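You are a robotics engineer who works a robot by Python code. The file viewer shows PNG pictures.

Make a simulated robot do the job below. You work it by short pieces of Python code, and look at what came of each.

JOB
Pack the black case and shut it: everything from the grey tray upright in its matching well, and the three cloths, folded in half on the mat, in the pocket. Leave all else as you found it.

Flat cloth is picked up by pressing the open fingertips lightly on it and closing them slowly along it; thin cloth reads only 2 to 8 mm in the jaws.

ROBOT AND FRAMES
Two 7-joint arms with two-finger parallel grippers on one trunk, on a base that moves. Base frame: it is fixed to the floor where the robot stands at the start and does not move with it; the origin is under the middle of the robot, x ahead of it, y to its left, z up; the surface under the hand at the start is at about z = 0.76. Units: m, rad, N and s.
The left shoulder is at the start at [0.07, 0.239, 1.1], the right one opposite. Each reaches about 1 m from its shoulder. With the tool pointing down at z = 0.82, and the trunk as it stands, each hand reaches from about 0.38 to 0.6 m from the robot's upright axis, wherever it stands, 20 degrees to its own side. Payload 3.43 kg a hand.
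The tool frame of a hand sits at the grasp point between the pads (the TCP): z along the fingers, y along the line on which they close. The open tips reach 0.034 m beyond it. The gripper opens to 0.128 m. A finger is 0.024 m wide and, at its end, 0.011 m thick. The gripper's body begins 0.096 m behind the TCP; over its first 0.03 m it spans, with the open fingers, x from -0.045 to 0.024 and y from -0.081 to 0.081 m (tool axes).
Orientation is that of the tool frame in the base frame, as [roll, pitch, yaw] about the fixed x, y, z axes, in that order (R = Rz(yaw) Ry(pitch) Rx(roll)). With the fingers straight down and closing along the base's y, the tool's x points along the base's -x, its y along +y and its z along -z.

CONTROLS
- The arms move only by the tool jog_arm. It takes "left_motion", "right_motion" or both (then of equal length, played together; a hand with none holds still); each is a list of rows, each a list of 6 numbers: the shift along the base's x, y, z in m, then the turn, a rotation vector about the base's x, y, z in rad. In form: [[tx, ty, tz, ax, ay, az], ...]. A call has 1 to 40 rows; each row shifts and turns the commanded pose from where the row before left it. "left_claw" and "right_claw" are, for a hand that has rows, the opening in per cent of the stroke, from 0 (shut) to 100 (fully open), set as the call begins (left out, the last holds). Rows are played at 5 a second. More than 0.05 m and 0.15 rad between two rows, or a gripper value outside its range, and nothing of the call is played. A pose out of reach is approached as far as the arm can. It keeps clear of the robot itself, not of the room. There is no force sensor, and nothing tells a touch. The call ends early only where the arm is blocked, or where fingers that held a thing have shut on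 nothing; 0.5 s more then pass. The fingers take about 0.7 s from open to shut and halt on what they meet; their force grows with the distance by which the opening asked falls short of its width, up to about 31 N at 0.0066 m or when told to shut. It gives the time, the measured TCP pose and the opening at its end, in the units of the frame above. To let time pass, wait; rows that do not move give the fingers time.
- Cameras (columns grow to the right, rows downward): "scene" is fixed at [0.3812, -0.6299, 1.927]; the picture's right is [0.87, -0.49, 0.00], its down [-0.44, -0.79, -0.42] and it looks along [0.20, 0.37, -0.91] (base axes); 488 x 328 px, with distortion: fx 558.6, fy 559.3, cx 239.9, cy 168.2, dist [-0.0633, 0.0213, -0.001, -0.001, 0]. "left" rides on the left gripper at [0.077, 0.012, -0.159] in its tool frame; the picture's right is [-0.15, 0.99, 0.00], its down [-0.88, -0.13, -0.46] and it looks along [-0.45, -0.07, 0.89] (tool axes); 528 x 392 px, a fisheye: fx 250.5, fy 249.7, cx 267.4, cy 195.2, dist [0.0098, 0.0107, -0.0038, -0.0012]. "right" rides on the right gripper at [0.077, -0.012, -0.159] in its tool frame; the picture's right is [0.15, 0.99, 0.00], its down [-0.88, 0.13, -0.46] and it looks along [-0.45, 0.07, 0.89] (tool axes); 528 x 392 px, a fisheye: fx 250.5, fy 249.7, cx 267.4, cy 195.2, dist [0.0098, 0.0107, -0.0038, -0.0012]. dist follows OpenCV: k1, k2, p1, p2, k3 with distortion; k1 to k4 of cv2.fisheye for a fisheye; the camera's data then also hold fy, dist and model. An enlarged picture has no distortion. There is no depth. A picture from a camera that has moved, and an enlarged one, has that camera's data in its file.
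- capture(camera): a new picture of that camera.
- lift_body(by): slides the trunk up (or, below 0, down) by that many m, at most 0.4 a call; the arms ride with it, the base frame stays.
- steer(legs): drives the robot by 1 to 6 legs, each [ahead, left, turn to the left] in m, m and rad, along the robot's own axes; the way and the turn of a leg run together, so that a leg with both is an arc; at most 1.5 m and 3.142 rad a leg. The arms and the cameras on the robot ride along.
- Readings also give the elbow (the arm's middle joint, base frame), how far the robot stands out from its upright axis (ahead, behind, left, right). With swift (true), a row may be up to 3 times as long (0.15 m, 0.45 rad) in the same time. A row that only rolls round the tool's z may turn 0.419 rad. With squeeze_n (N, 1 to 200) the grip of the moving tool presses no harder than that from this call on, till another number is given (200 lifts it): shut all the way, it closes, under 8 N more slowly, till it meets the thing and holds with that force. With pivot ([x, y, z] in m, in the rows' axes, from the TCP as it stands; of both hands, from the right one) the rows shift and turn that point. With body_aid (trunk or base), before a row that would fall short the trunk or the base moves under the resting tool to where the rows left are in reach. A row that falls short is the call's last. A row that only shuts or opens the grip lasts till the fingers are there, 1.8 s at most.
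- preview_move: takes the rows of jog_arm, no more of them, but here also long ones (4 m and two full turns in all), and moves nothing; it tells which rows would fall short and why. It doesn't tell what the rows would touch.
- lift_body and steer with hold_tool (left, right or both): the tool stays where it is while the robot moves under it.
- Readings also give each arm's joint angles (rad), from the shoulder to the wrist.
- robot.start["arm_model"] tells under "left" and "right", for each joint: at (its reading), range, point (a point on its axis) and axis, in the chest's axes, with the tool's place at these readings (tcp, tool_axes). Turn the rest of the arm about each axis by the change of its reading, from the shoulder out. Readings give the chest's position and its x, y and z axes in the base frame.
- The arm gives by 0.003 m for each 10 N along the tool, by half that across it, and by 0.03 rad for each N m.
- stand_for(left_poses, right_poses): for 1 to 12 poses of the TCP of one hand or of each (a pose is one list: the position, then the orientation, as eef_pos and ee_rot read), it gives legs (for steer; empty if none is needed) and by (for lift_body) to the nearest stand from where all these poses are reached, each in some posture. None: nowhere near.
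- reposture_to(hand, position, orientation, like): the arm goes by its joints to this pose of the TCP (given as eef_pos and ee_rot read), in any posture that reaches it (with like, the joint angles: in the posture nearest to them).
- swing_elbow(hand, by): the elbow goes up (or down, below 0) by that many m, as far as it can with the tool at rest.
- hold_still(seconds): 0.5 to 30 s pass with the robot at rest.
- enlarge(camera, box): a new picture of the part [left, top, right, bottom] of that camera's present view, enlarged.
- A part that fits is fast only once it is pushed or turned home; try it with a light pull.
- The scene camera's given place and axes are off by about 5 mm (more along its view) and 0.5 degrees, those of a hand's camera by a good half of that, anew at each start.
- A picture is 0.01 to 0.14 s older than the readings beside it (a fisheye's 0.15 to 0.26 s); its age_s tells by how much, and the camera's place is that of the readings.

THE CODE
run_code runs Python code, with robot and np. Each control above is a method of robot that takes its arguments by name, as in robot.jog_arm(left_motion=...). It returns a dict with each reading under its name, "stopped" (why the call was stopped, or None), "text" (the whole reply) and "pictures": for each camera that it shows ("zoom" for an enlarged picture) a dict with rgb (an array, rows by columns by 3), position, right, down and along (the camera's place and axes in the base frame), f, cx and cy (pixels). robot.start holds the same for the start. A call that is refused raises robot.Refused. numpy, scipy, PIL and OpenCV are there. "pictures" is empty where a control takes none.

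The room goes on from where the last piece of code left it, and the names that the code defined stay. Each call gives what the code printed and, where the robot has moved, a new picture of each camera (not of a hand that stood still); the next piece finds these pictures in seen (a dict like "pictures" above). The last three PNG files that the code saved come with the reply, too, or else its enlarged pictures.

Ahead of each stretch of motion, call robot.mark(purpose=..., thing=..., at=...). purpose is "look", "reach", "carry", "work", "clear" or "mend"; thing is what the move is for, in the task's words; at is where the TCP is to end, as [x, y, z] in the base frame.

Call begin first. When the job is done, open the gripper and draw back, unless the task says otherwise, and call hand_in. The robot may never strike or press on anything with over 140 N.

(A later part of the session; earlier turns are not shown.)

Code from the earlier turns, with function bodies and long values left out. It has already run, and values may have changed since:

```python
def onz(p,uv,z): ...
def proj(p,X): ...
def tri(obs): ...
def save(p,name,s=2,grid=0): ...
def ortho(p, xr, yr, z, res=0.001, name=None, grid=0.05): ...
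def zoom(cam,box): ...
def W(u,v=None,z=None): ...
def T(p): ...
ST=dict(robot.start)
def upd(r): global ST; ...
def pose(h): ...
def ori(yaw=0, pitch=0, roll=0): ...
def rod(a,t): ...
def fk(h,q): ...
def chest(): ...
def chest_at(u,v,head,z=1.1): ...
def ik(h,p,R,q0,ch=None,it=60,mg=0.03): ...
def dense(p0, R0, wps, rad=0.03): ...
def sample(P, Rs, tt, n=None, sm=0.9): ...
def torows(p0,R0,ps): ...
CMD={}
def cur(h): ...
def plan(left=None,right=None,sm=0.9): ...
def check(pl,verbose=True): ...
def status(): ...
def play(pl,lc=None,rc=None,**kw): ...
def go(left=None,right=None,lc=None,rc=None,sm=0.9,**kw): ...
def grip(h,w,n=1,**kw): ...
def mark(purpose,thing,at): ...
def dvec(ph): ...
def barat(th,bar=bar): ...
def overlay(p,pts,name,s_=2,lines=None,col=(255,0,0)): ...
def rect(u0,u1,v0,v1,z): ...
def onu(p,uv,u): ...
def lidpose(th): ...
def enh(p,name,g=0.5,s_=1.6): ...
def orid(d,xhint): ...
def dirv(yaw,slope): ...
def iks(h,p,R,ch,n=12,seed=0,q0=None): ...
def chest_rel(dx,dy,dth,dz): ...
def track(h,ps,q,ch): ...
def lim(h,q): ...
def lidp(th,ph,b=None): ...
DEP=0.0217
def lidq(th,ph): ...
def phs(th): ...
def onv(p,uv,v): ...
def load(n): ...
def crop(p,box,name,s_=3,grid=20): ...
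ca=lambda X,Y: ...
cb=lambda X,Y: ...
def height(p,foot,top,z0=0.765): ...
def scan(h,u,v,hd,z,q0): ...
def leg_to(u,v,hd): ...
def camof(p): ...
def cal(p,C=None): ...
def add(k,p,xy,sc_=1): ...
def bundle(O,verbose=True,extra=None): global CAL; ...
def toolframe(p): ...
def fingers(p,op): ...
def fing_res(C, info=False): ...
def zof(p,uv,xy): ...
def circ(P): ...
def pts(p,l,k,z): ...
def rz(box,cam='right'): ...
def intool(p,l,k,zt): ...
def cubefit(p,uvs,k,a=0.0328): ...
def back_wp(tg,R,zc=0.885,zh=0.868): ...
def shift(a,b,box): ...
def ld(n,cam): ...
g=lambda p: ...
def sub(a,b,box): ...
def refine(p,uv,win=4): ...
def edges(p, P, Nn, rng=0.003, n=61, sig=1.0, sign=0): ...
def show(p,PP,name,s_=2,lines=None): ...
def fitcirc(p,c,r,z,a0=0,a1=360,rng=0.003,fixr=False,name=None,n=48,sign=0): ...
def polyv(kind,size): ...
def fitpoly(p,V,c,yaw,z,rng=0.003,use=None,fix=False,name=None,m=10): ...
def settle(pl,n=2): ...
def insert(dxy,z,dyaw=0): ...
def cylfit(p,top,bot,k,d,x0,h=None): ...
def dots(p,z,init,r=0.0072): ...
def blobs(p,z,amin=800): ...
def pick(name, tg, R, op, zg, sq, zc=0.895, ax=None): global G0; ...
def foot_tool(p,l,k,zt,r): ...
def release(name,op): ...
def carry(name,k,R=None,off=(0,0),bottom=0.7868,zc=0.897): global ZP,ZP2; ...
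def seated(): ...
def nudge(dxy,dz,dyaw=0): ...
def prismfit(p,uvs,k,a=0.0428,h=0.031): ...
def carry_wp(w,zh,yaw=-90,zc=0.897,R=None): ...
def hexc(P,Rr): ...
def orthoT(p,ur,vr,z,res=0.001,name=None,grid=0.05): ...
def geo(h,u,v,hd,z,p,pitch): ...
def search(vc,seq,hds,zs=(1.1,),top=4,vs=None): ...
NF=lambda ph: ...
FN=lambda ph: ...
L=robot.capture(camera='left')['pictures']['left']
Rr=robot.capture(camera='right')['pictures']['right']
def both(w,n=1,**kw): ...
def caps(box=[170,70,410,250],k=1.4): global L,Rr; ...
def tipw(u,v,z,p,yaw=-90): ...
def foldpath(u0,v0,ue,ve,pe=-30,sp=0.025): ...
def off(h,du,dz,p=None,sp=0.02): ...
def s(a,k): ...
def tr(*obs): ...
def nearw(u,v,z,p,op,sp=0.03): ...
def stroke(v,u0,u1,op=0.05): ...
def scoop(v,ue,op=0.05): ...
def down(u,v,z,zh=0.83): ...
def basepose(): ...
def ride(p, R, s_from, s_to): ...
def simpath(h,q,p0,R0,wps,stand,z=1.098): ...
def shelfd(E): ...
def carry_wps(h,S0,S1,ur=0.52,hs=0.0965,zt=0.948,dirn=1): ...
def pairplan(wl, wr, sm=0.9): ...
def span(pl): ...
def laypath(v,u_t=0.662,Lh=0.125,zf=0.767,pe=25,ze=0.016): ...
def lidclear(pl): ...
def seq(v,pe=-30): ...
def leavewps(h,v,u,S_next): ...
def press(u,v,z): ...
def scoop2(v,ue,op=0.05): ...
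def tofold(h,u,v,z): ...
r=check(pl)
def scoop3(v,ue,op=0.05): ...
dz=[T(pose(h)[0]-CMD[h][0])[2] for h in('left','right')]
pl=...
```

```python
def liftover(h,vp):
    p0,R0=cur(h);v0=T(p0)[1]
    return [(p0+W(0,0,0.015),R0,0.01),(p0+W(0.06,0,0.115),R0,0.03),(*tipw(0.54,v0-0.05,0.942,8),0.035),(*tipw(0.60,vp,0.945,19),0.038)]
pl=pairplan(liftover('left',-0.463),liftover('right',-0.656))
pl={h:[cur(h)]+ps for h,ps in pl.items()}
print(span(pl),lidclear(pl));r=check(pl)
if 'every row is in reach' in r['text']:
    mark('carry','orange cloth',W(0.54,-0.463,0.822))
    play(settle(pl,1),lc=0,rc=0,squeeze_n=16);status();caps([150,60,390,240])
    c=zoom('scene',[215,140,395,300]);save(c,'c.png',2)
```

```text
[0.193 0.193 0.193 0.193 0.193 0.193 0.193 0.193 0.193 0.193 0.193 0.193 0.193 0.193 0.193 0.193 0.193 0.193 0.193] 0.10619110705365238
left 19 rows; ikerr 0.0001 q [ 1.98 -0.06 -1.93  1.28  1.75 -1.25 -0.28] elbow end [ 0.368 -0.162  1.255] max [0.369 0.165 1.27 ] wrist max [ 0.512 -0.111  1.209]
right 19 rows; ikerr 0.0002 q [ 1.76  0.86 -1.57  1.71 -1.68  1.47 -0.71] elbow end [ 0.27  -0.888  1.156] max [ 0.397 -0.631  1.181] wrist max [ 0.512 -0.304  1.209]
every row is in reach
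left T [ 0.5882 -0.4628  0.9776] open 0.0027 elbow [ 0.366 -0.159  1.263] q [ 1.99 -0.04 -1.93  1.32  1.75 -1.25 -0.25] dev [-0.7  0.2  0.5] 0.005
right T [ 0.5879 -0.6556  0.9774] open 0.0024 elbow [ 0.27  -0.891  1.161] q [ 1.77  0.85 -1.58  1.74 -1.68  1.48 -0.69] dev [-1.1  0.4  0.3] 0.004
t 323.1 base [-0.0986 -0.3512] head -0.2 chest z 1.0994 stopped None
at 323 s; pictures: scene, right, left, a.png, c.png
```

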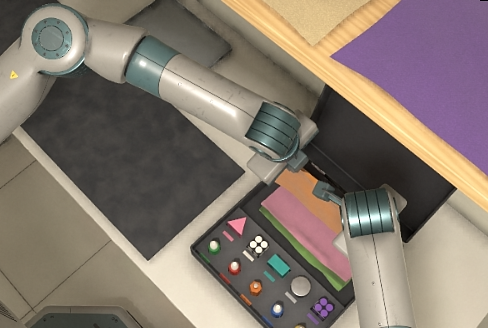

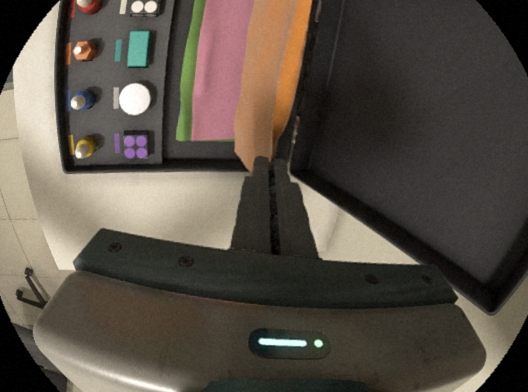

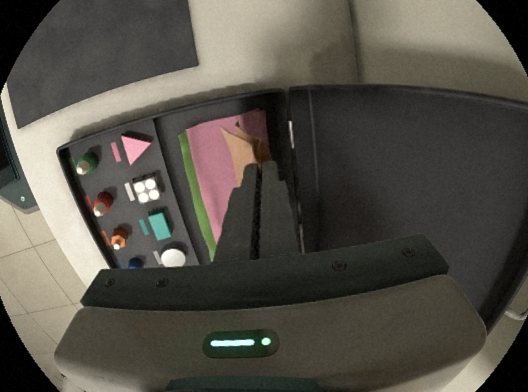

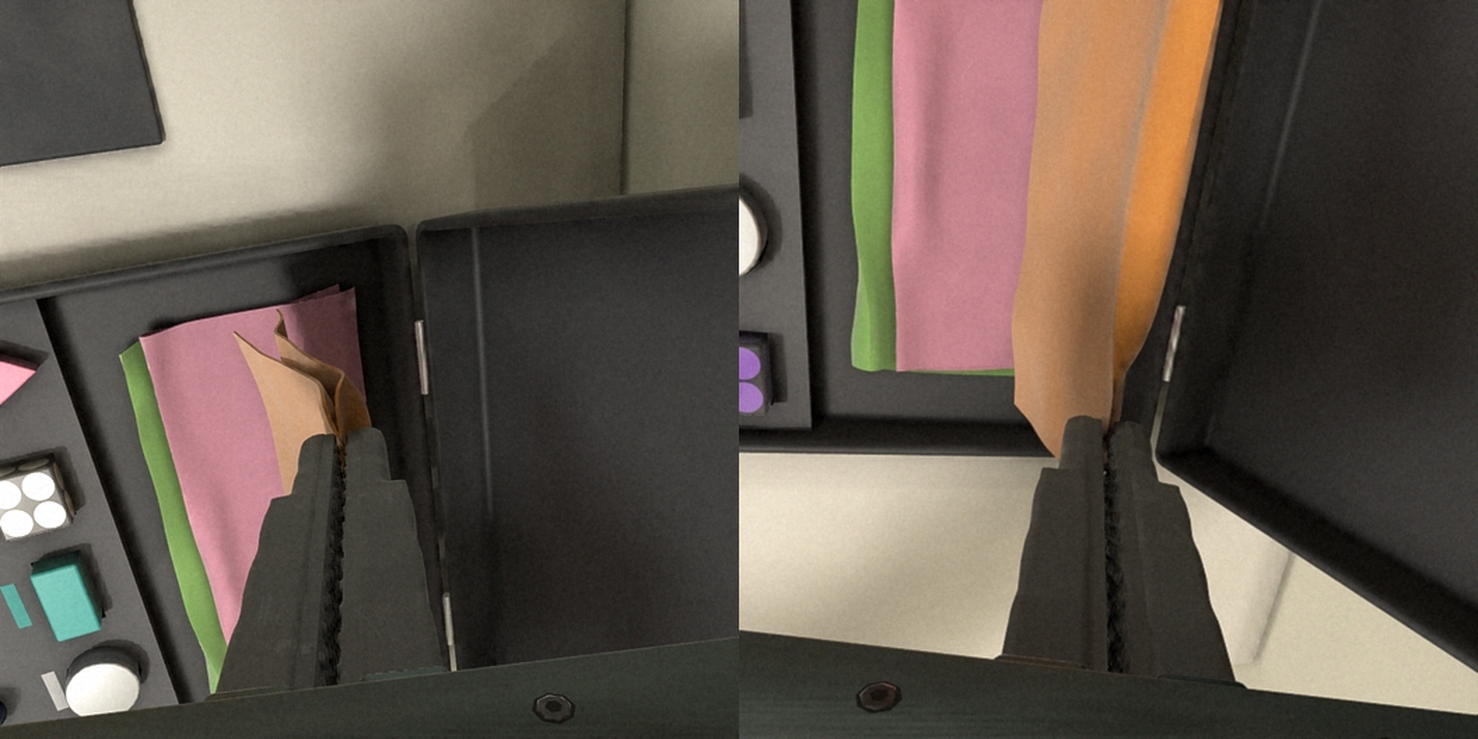

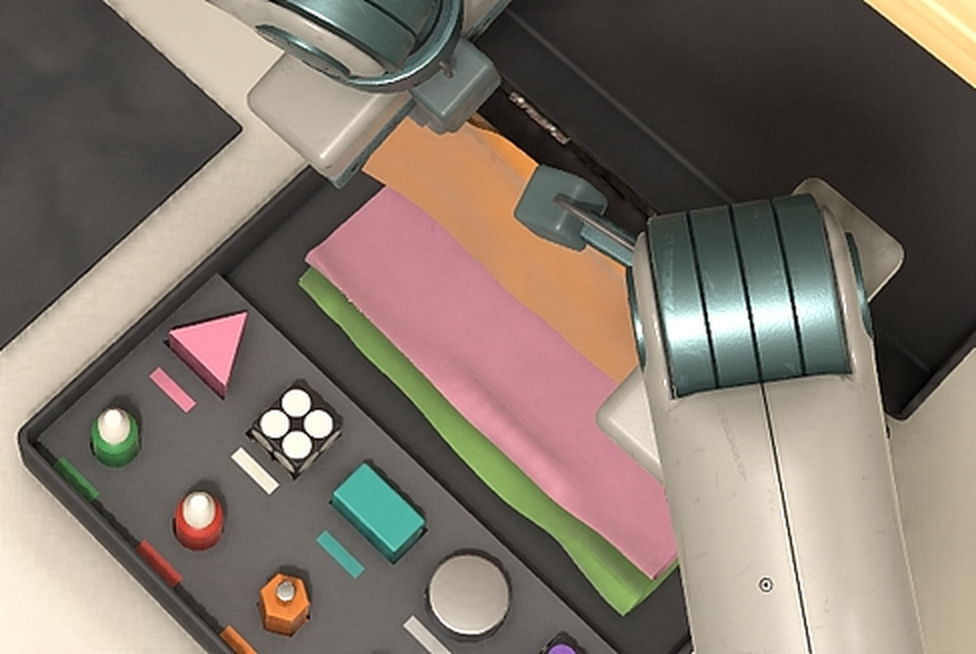

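```python
a=rz([150,60,390,240],'left');b=rz([150,60,390,240],'right')
X,e=tri([(cal(a),s((235,332),1.4)),(cal(c),s((362,168),2))]);print('left corner',T(X),e)
print('far layer corner',pts(a,[(278,311)],1.4,X[2]+0.004))
print('near edge',pts(b,[(1015-739,402),(1013-739,320),(1030-739,170),(1040-739,20)],1.4,X[2]))
print('near edge scene',pts(c,[(400,192),(470,255),(540,320),(610,377)],2,X[2]))
for h in('left','right'):
    p,R=pose(h);print(h,'tip',T(p+R.apply([0,0,0.034])))
```

```text
left corner [ 0.5862 -0.4306  0.8371] [0.0008301016934158181, 0.0008301016934157804]
far layer corner [ 0.6058 -0.4244  0.8411]
near edge [[ 0.596  -0.6757  0.8371]
 [ 0.5914 -0.6377  0.8371]
 [ 0.5927 -0.5779  0.8371]
 [ 0.5912 -0.529   0.8371]]
near edge scene [[ 0.5913 -0.4545  0.8371]
 [ 0.5914 -0.5045  0.8371]
 [ 0.5906 -0.554   0.8371]
 [ 0.5931 -0.5995  0.8371]]
left tip [ 0.5994 -0.4626  0.9455]
right tip [ 0.5989 -0.6557  0.9453]
at 323 s; pictures: 502_zoom.png, 503_zoom.png
```

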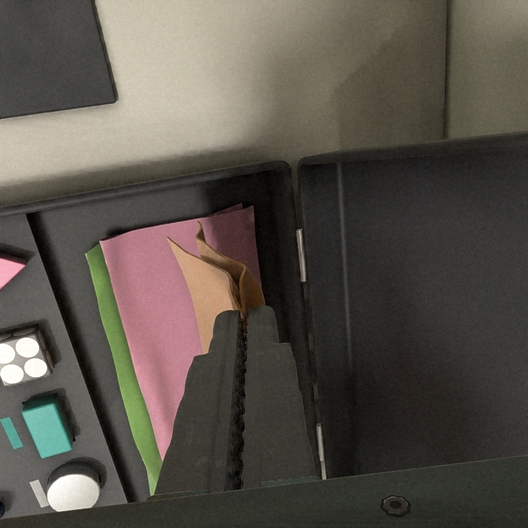

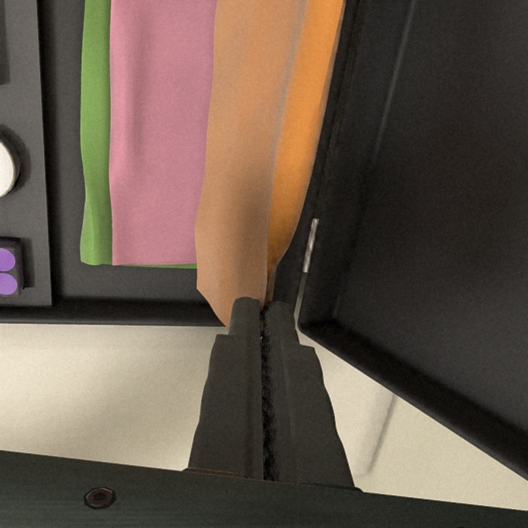

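```python
pl=pairplan(laypath(-0.464,0.659,0.112,0.773,25,0.021),laypath(-0.657,0.659,0.112,0.773,25,0.021))
r=check(pl);print(lidclear(pl))
if 'every row is in reach' in r['text']:
    mark('carry','orange cloth',pl['left'][-1][0])
    play(settle(pl,1));status();caps([170,70,420,240])
    orthoT(L,(0.48,0.72),(-0.56,-0.38),0.778,0.0004,'b.png',0.02)
    orthoT(Rr,(0.48,0.72),(-0.74,-0.42),0.778,0.0004,'c.png',0.02)
```

```text
left 16 rows; ikerr 0.0002 q [ 1.86 -0.08 -2.12  1.58  1.4  -1.05  0.18] elbow end [ 0.385 -0.174  1.205] max [ 0.385 -0.165  1.252] wrist max [ 0.565 -0.463  1.195]
right 16 rows; ikerr 0.0002 q [ 1.53  0.97 -1.69  1.99 -2.05  1.23 -0.45] elbow end [ 0.238 -0.925  1.085] max [ 0.299 -0.865  1.156] wrist max [ 0.565 -0.656  1.195]
every row is in reach
0.040491536053996656
left T [ 0.5378 -0.463   0.8247] open 0.0027 elbow [ 0.384 -0.171  1.208] q [ 1.87 -0.08 -2.11  1.6   1.39 -1.05  0.2 ] dev [-0.8  1.  -0.1] 0.005
right T [ 0.5373 -0.6565  0.8246] open 0.0024 elbow [ 0.237 -0.926  1.087] q [ 1.54  0.97 -1.7   2.01 -2.05  1.24 -0.44] dev [-1.3  0.5 -0.2] 0.005
t 327.0 base [-0.0986 -0.3512] head -0.2 chest z 1.0989 stopped None
at 327 s; pictures: scene, right, left, a.png, b.png, c.png
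```

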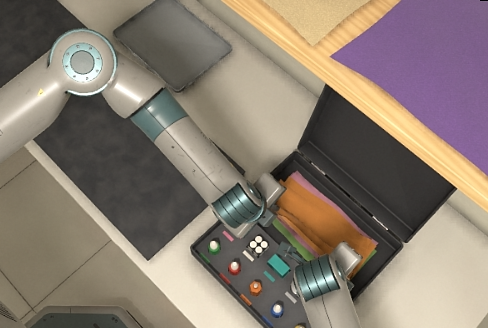

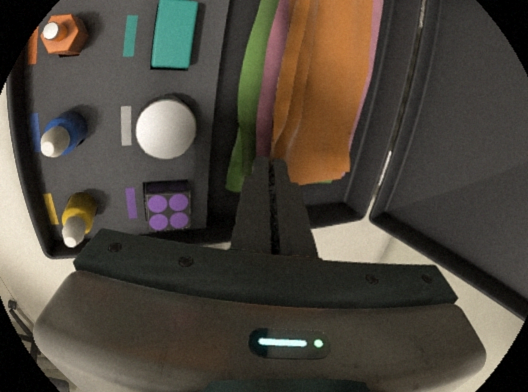

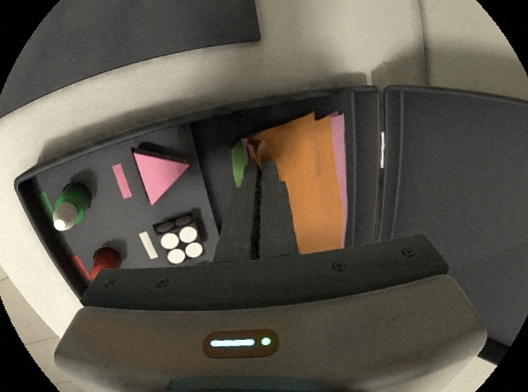

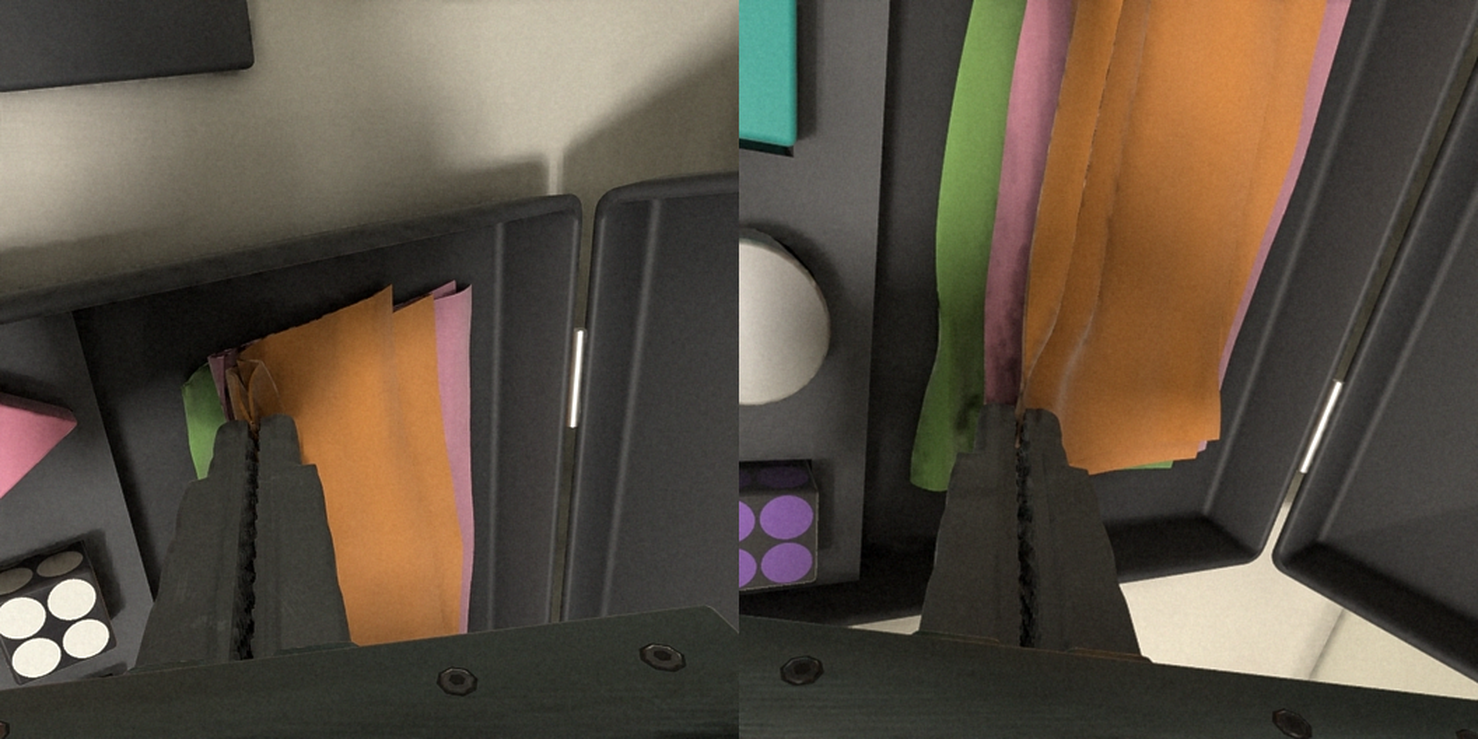

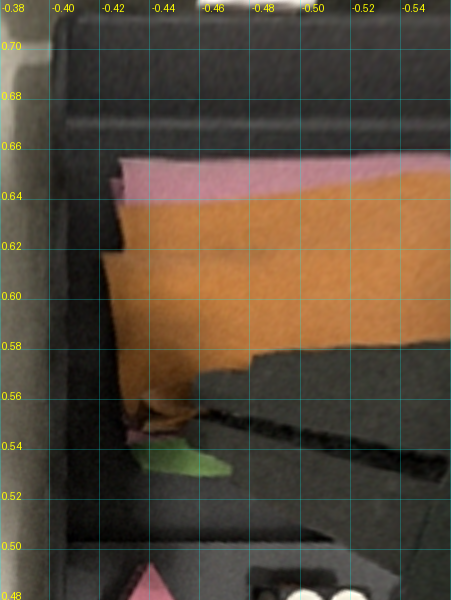

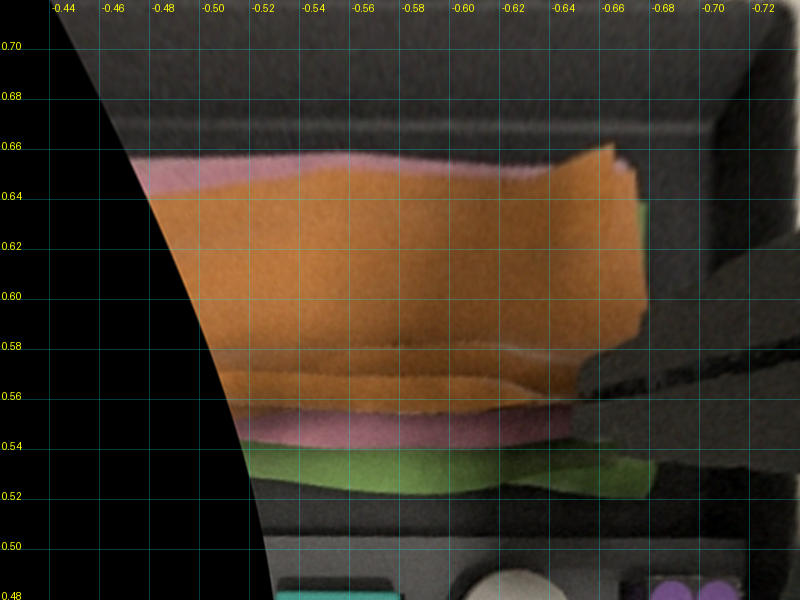

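```python
a=rz([225,110,315,200],'left');save(a,'a.png',1.8)
b=rz([240,20,400,180],'right');save(b,'b.png',1.8)
c=zoom('scene',[255,160,385,285]);save(c,'c.png',2.2)
```

```text
at 327 s; pictures: a.png, b.png, c.png
```

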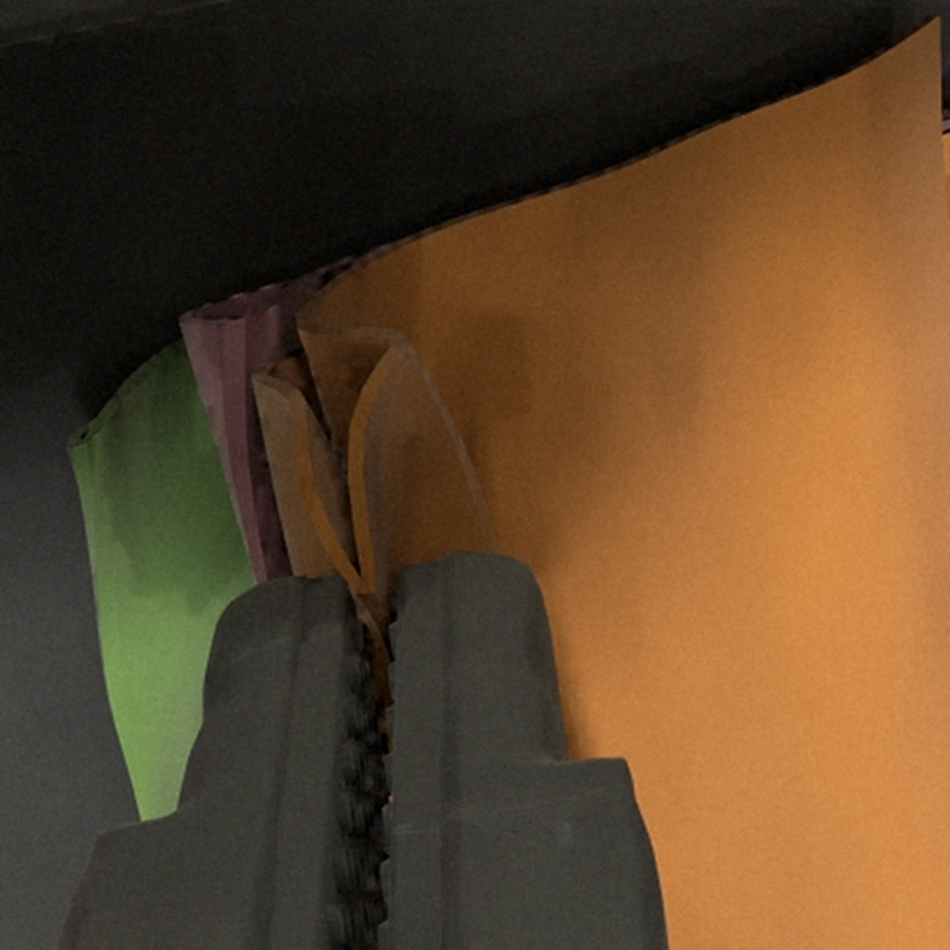

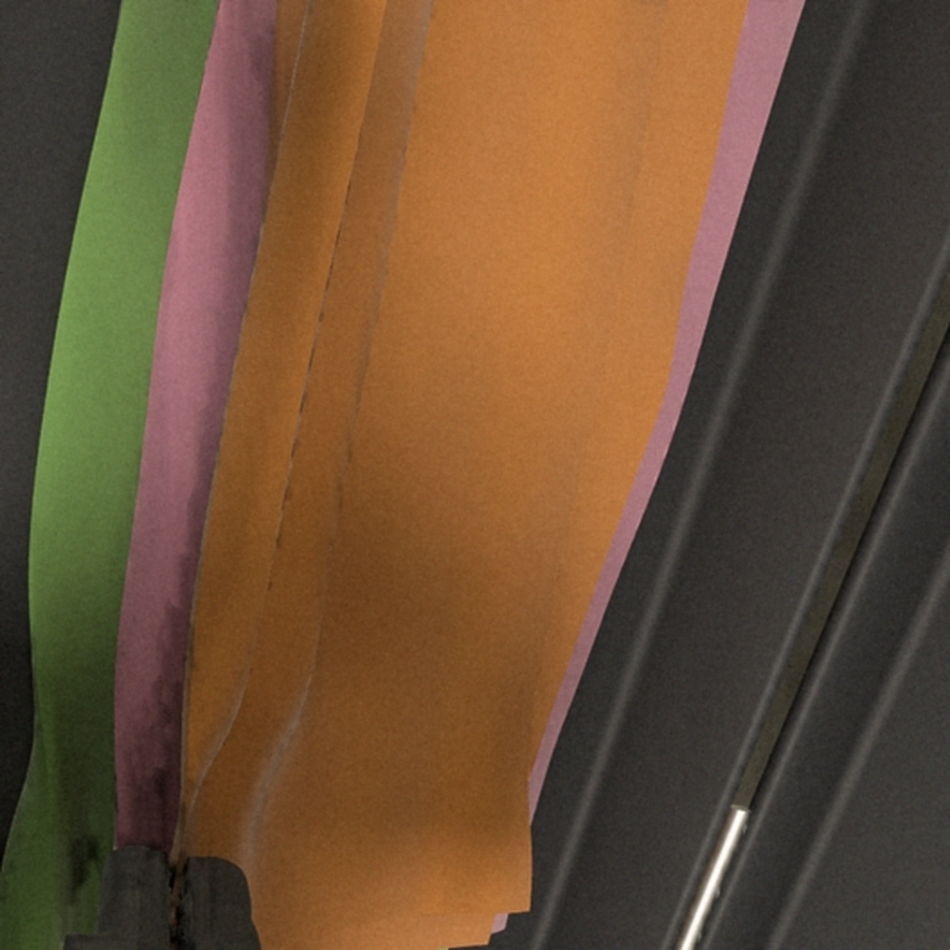

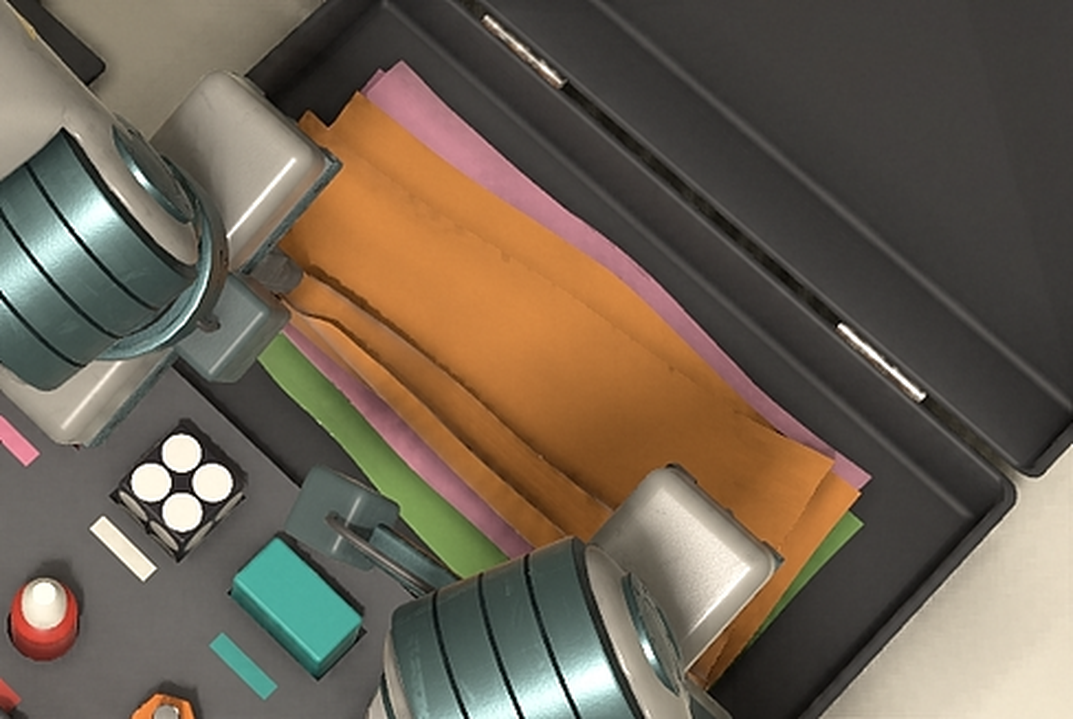

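```python
pl=pairplan([(*tipw(0.535,-0.464,0.793,21),0.006)],[(*tipw(0.544,-0.657,0.793,21),0.006)],sm=0.5)
mark('carry','orange cloth',pl['left'][-1][0])
play(settle(pl,1));status();caps([170,70,420,240])
c=zoom('scene',[255,160,385,285]);save(c,'c.png',2.2)
```

```text
left T [ 0.5219 -0.4633  0.8253] open 0.0027 elbow [ 0.384 -0.166  1.206] q [ 1.86 -0.06 -2.08  1.61  1.46 -1.07  0.15] dev [-0.9  0.7  0.6] 0.004
right T [ 0.5308 -0.6562  0.825 ] open 0.0024 elbow [ 0.241 -0.923  1.091] q [ 1.56  0.96 -1.69  1.98 -1.96  1.27 -0.48] dev [-1.   0.8  0.3] 0.005
t 328.7 base [-0.0986 -0.3512] head -0.2 chest z 1.0989 stopped None
at 329 s; pictures: scene, right, left, a.png, c.png
```

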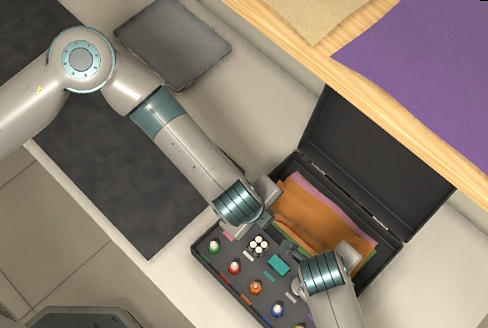

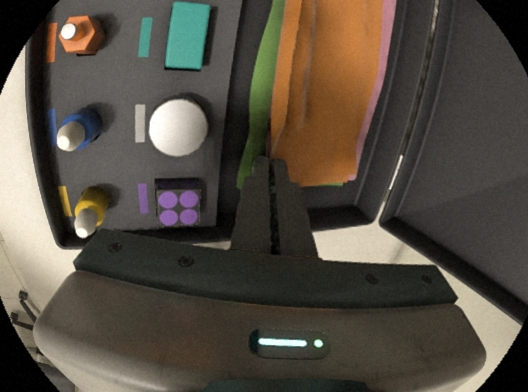

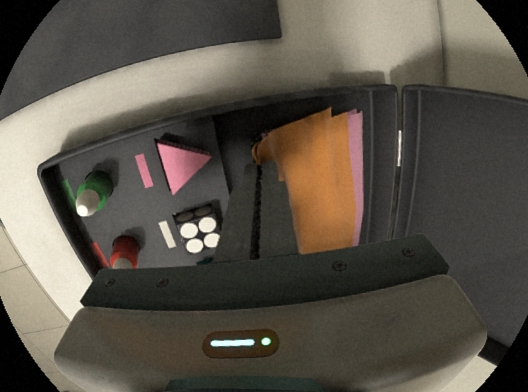

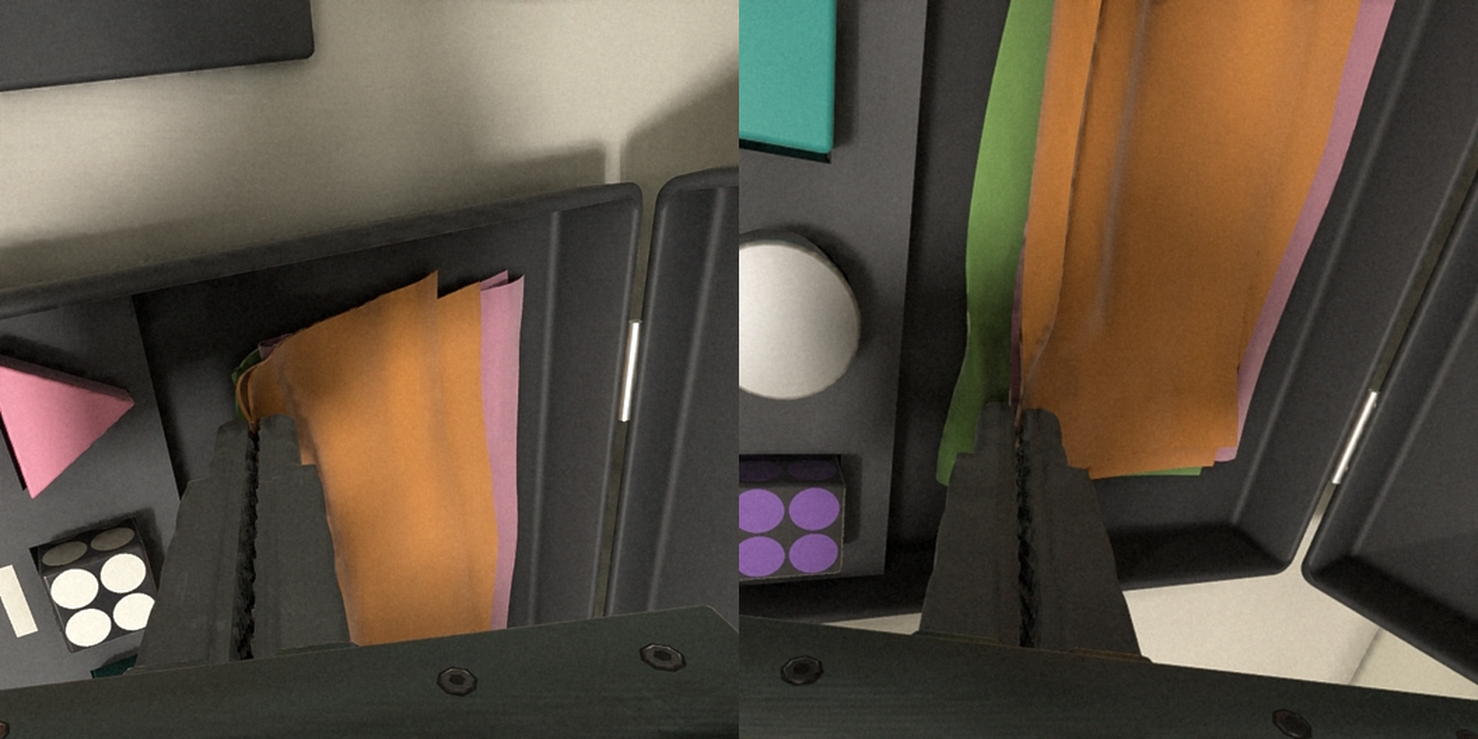

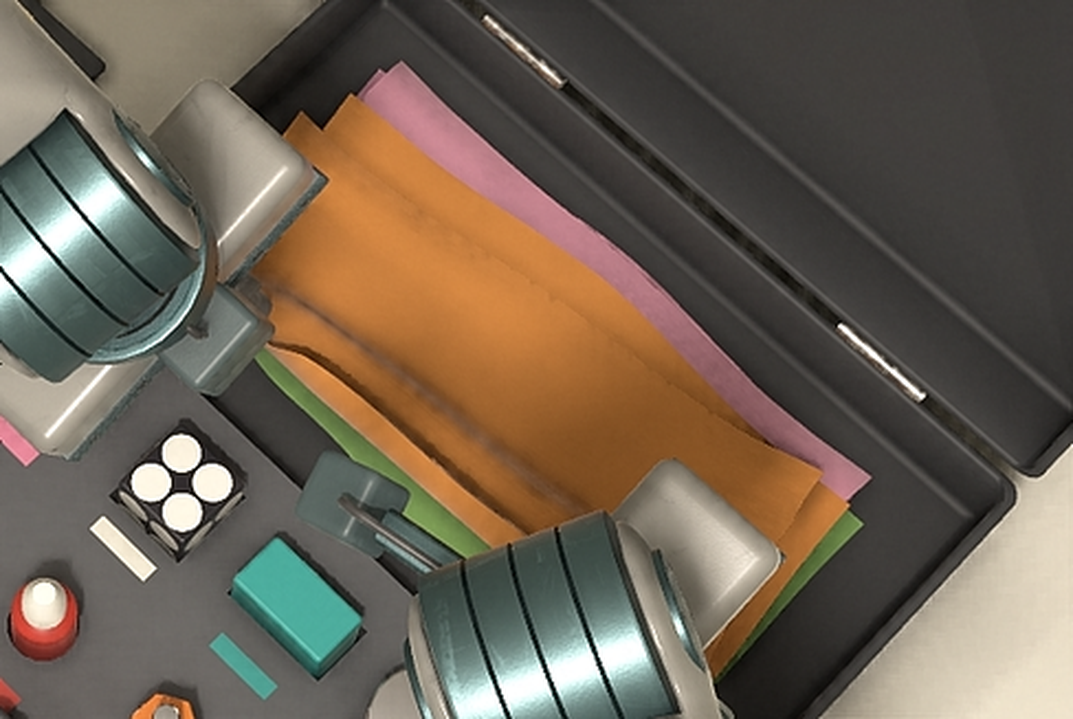

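```python
def up(h): 
    p0,R0=cur(h);return [(p0+W(0.0,0,0.014),R0,0.008),(p0+W(0.005,0,0.085),ori(-90,20),0.035)]
pl=pairplan(up('left'),up('right'));pl={h:[cur(h)]*2+ps for h,ps in pl.items()}
mark('clear','orange cloth',pl['left'][-1][0])
play(settle(pl,1),lc=0.026,rc=0.026,squeeze_n=200);status();caps([170,30,420,220])
c=zoom('scene',[255,160,385,285]);save(c,'c.png',2.2)
```

```text
left T [ 0.5267 -0.4633  0.9098] open 0.0256 elbow [ 0.37  -0.154  1.255] q [ 1.98 -0.03 -2.    1.58  1.62 -1.14  0.03] dev [-1.1  0.7  0.1] 0.003
right T [ 0.5355 -0.6565  0.9099] open 0.0265 elbow [ 0.241 -0.921  1.127] q [ 1.68  0.96 -1.61  1.97 -1.8   1.4  -0.55] dev [-1.3  0.5  0.2] 0.007
t 331.0 base [-0.0986 -0.3512] head -0.2 chest z 1.0987 stopped None
at 331 s; pictures: scene, right, left, a.png, c.png
```

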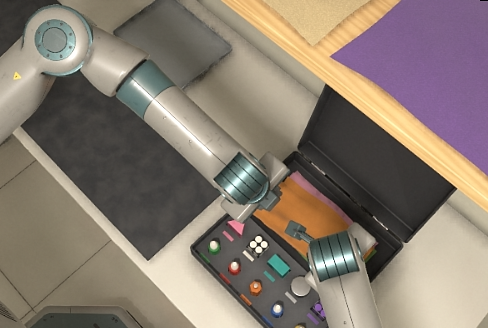

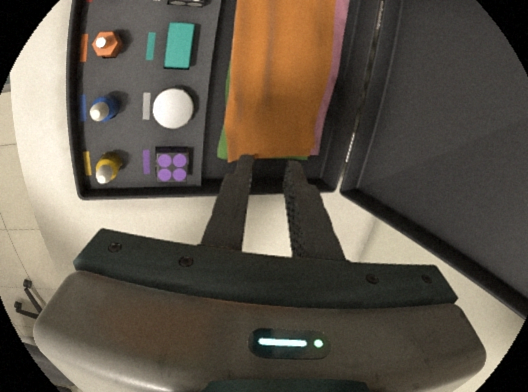

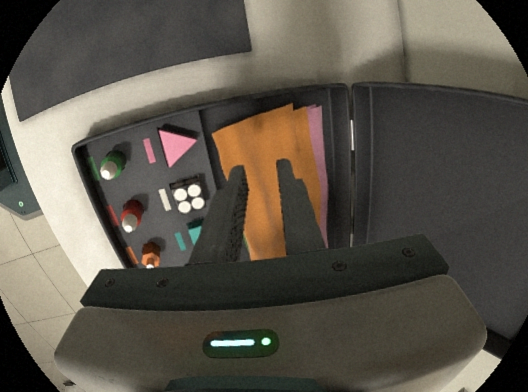

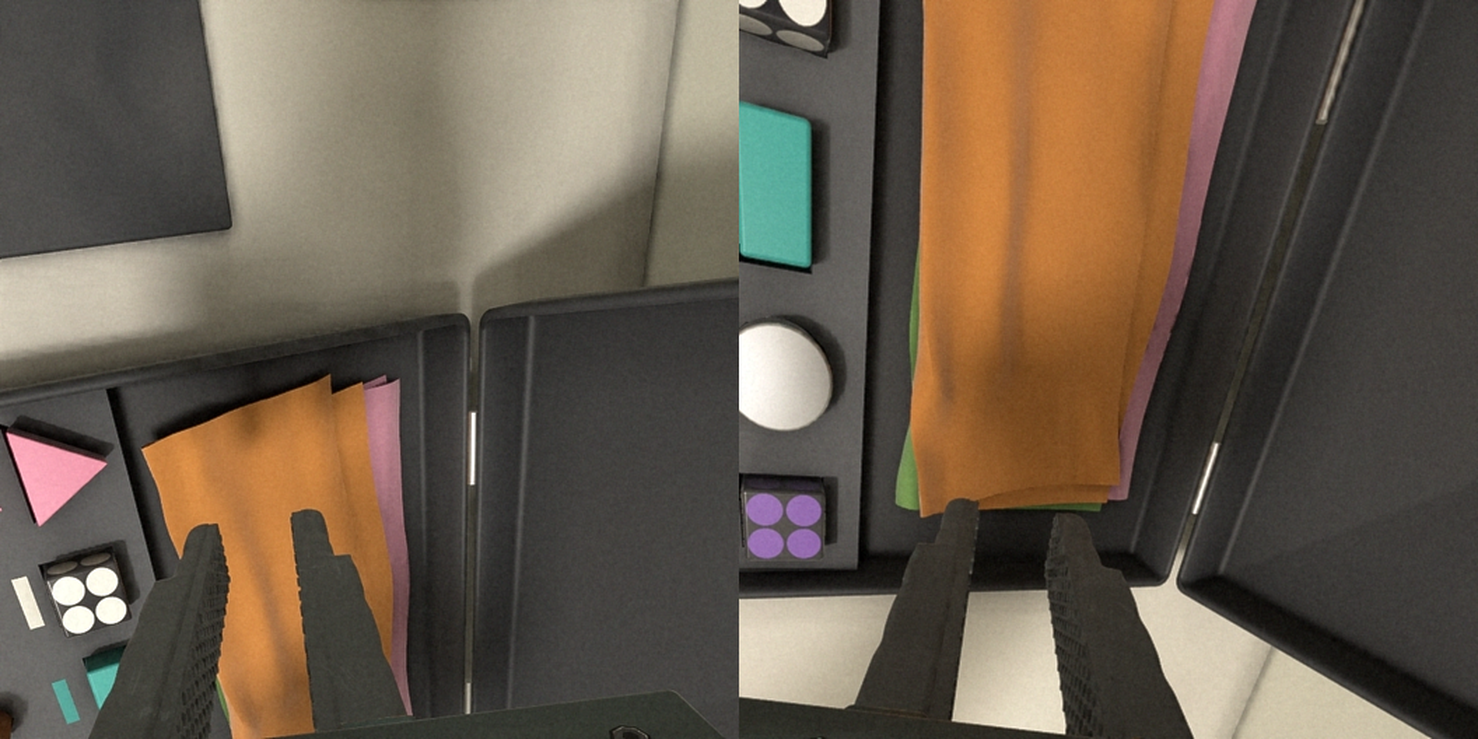

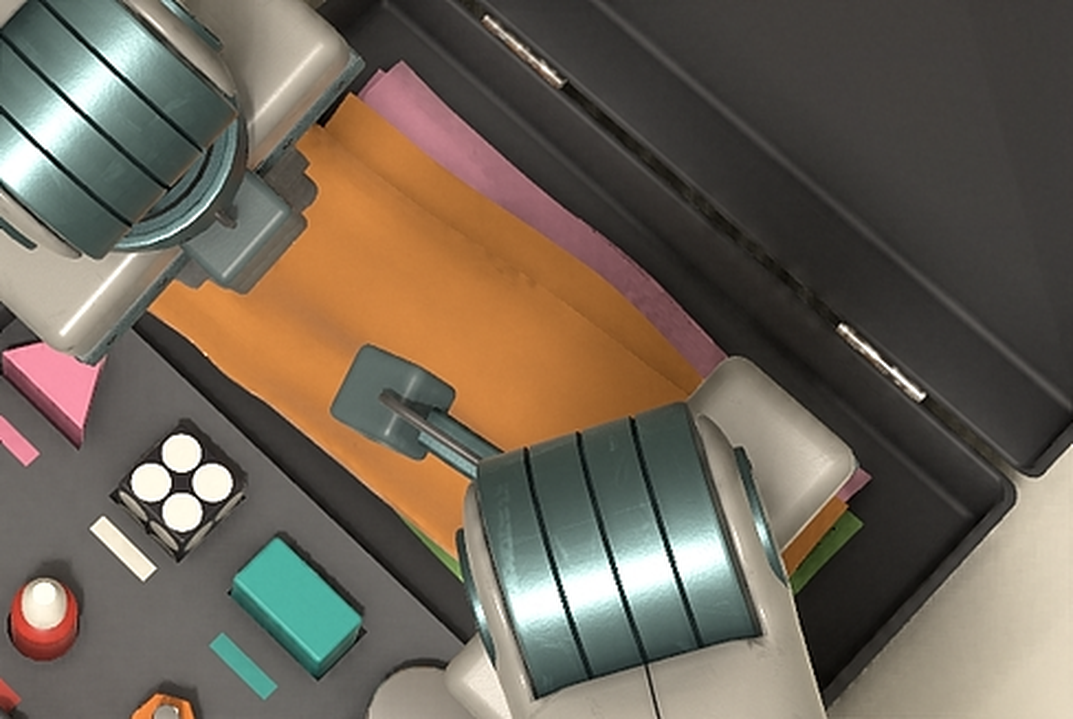

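```python
orthoT(L,(0.48,0.72),(-0.60,-0.38),0.782,0.0004,'b.png',0.02)
orthoT(Rr,(0.48,0.72),(-0.74,-0.42),0.782,0.0004,'c.png',0.02)
hinge=np.array([0.688,-0.558,0.805]);bar=np.array([0.3262,-0.558,0.832])
print(barat(104,bar))
Sc=basepose()
def arcw(pe): return [lidq(th,np.interp(th,[0,15,35,60,85,104],[pe,pe+10,max(pe+22,38),54,64,66])) for th in (104,95,85,72,60,48,35,25,15,7,0)]
for S4,z,pe in [(Sc,1.099,5),(Sc,1.099,12),(Sc,1.2,12),((-0.16,-0.35,0),1.099,15),((-0.16,-0.35,0),1.099,20),((-0.18,-0.35,0),1.099,20),((-0.15,-0.25,-8),1.099,20)]:
    p0,R0=cur('right');p0,R0=ride(p0,R0,Sc,S4)
    w=[(W(0.62,-0.58,1.10),ori(-90,55))]+arcw(pe)
    q,e3,m3,E3,W3,ps=simpath('right',ST['right_joint angles'],p0+[0,0,z-1.099],R0,w,S4,z);print(np.round(S4,2),z,pe,'lid err %.4f mg %.2f'%(e3,m3),E3.max(0).round(2),W3.max(0).round(2),q.round(2))
```

```text
[ 0.8017 -0.558   1.1495]
[-0.1  -0.35 -0.19] 1.099 5 lid err 0.0062 mg 0.03 [ 0.33 -0.81  1.22] [ 0.55 -0.56  1.29] [ 1.56  0.86 -1.6   2.43 -1.69  1.55 -0.01]
[-0.1  -0.35 -0.19] 1.099 12 lid err 0.0235 mg 0.03 [ 0.33 -0.81  1.22] [ 0.54 -0.55  1.29] [ 1.41  0.86 -1.44  2.48 -1.81  1.66  0.02]
[-0.1  -0.35 -0.19] 1.2 12 lid err 0.0336 mg 0.03 [ 0.33 -0.82  1.26] [ 0.54 -0.55  1.29] [ 1.11  0.86 -1.46  2.46 -2.15  1.64 -0.02]
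[-0.16 -0.35  0.  ] 1.099 15 lid err 0.0002 mg 0.08 [ 0.29 -0.77  1.21] [ 0.54 -0.56  1.29] [ 1.57  0.86 -1.64  2.38 -1.88  1.51 -0.04]
[-0.16 -0.35  0.  ] 1.099 20 lid err 0.0029 mg 0.03 [ 0.29 -0.77  1.21] [ 0.54 -0.56  1.29] [ 1.55  0.87 -1.65  2.44 -1.99  1.52  0.02]
[-0.18 -0.35  0.  ] 1.099 20 lid err 0.0001 mg 0.08 [ 0.27 -0.75  1.21] [ 0.54 -0.56  1.29] [ 1.56  0.86 -1.66  2.38 -1.99  1.5  -0.03]
[-0.15 -0.25 -8.  ] 1.099 20 lid err 0.0001 mg 0.10 [ 0.25 -0.7   1.2 ] [ 0.54 -0.56  1.29] [ 1.58  0.98 -1.67  2.36 -1.97  1.39 -0.29]
at 331 s; pictures: b.png, c.png
```

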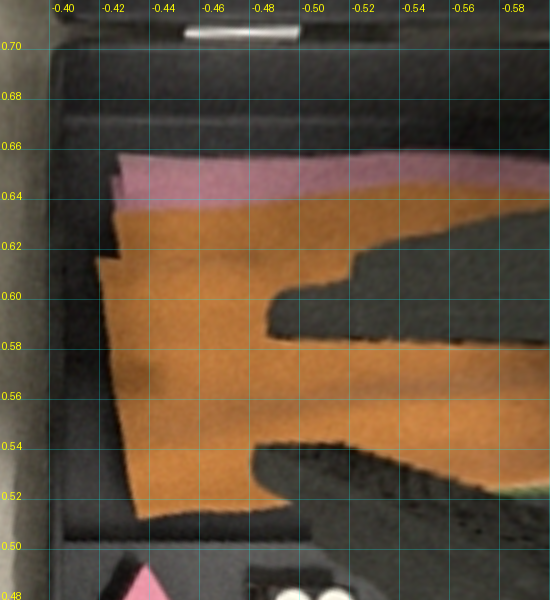

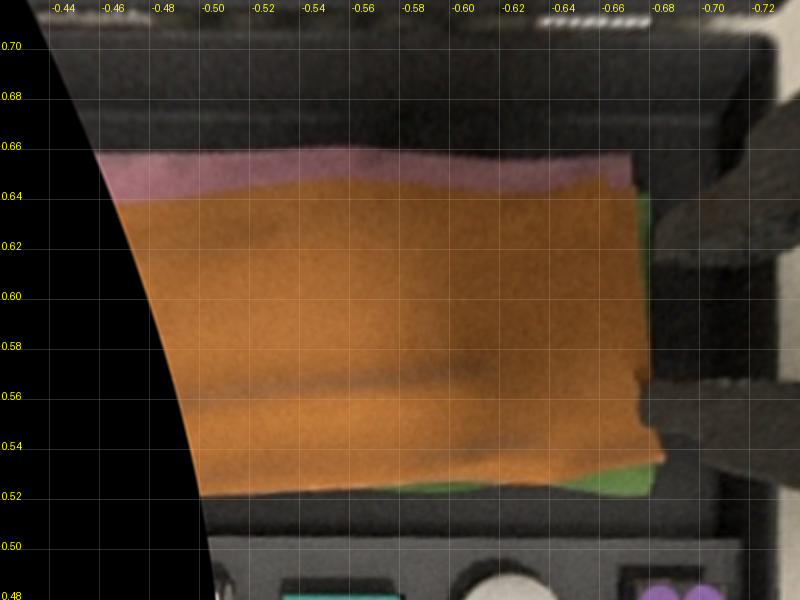

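```python
S4=(-0.18,-0.35,0)
bq=barat(104,bar);pre=(W(bq-(DEP+0.075)*dvec(66)),ori(-90,66))
mark('reach','case lid',lidq(104,66)[0])
upd(robot.steer(legs=[leg_to(*S4)]));CMD.clear();status()
pl=plan(left=[(W(0.40,-0.30,0.95),ori(-90,15)),(W(0.34,-0.10,0.95),ori(-80,10))],right=[(W(0.58,-0.60,1.08),ori(-90,52)),(*pre,0.03)])
r=check(pl)
```

```text
left T [ 0.4473 -0.4608  0.9091] open 0.0256 elbow [ 0.289 -0.152  1.255] q [ 1.98 -0.03 -2.    1.58  1.62 -1.14  0.03] dev  
right T [ 0.4567 -0.654   0.9093] open 0.0265 elbow [ 0.162 -0.919  1.127] q [ 1.68  0.96 -1.61  1.96 -1.8   1.4  -0.55] dev  
t 332.7 base [-0.179  -0.3474] head -0.0 chest z 1.0987 stopped None
left 13 rows; ikerr 0.0002 q [ 2.2   0.84 -2.13  2.2   1.7  -1.23 -0.15] elbow end [0.151 0.192 1.265] max [0.292 0.192 1.291] wrist max [ 0.365 -0.1    1.182]
right 13 rows; ikerr 0.0002 q [ 1.83  0.55 -1.5   1.38 -2.3   1.07 -0.57] elbow end [ 0.261 -0.784  1.199] max [ 0.261 -0.784  1.199] wrist max [ 0.498 -0.558  1.285]
every row is in reach
at 333 s; pictures: scene, right, left
```

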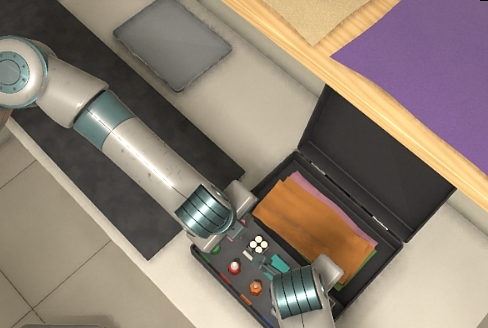

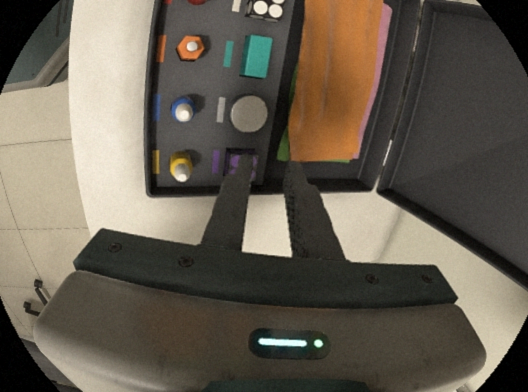

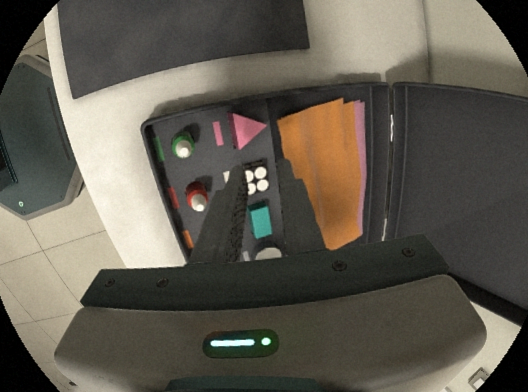

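```python
play(settle(pl,1),rc=0.027);status()
R1=robot.capture(camera='right')['pictures']['right'];R1['cam']='right'
z1=rz([170,50,370,250]);enh(z1,'a.png',0.6,2)
c=zoom('scene',[180,140,420,328]);save(c,'c.png',2.2)
pp=proj(cal(z1),W(np.array([[bq[0],v,bq[2]] for v in(-0.506,-0.558,-0.604)])));print(pp*2)
```

```text
left T [ 0.3402 -0.1006  0.9509] open 0.0256 elbow [0.147 0.194 1.266] q [ 2.2   0.85 -2.12  2.2   1.7  -1.24 -0.14] dev [ 0.2 -0.6  0.9] 0.003
right T [ 0.7128 -0.5582  1.1896] open 0.0265 elbow [ 0.257 -0.786  1.201] q [ 1.83  0.56 -1.5   1.4  -2.31  1.08 -0.56] dev [-0.6 -0.2  0.7] 0.005
t 337.0 base [-0.1789 -0.3474] head -0.0 chest z 1.099 stopped None
[[549.7616 344.4732]
 [513.536  574.9669]
 [486.5159 746.8882]]
at 337 s; pictures: scene, right, left, a.png, c.png
```

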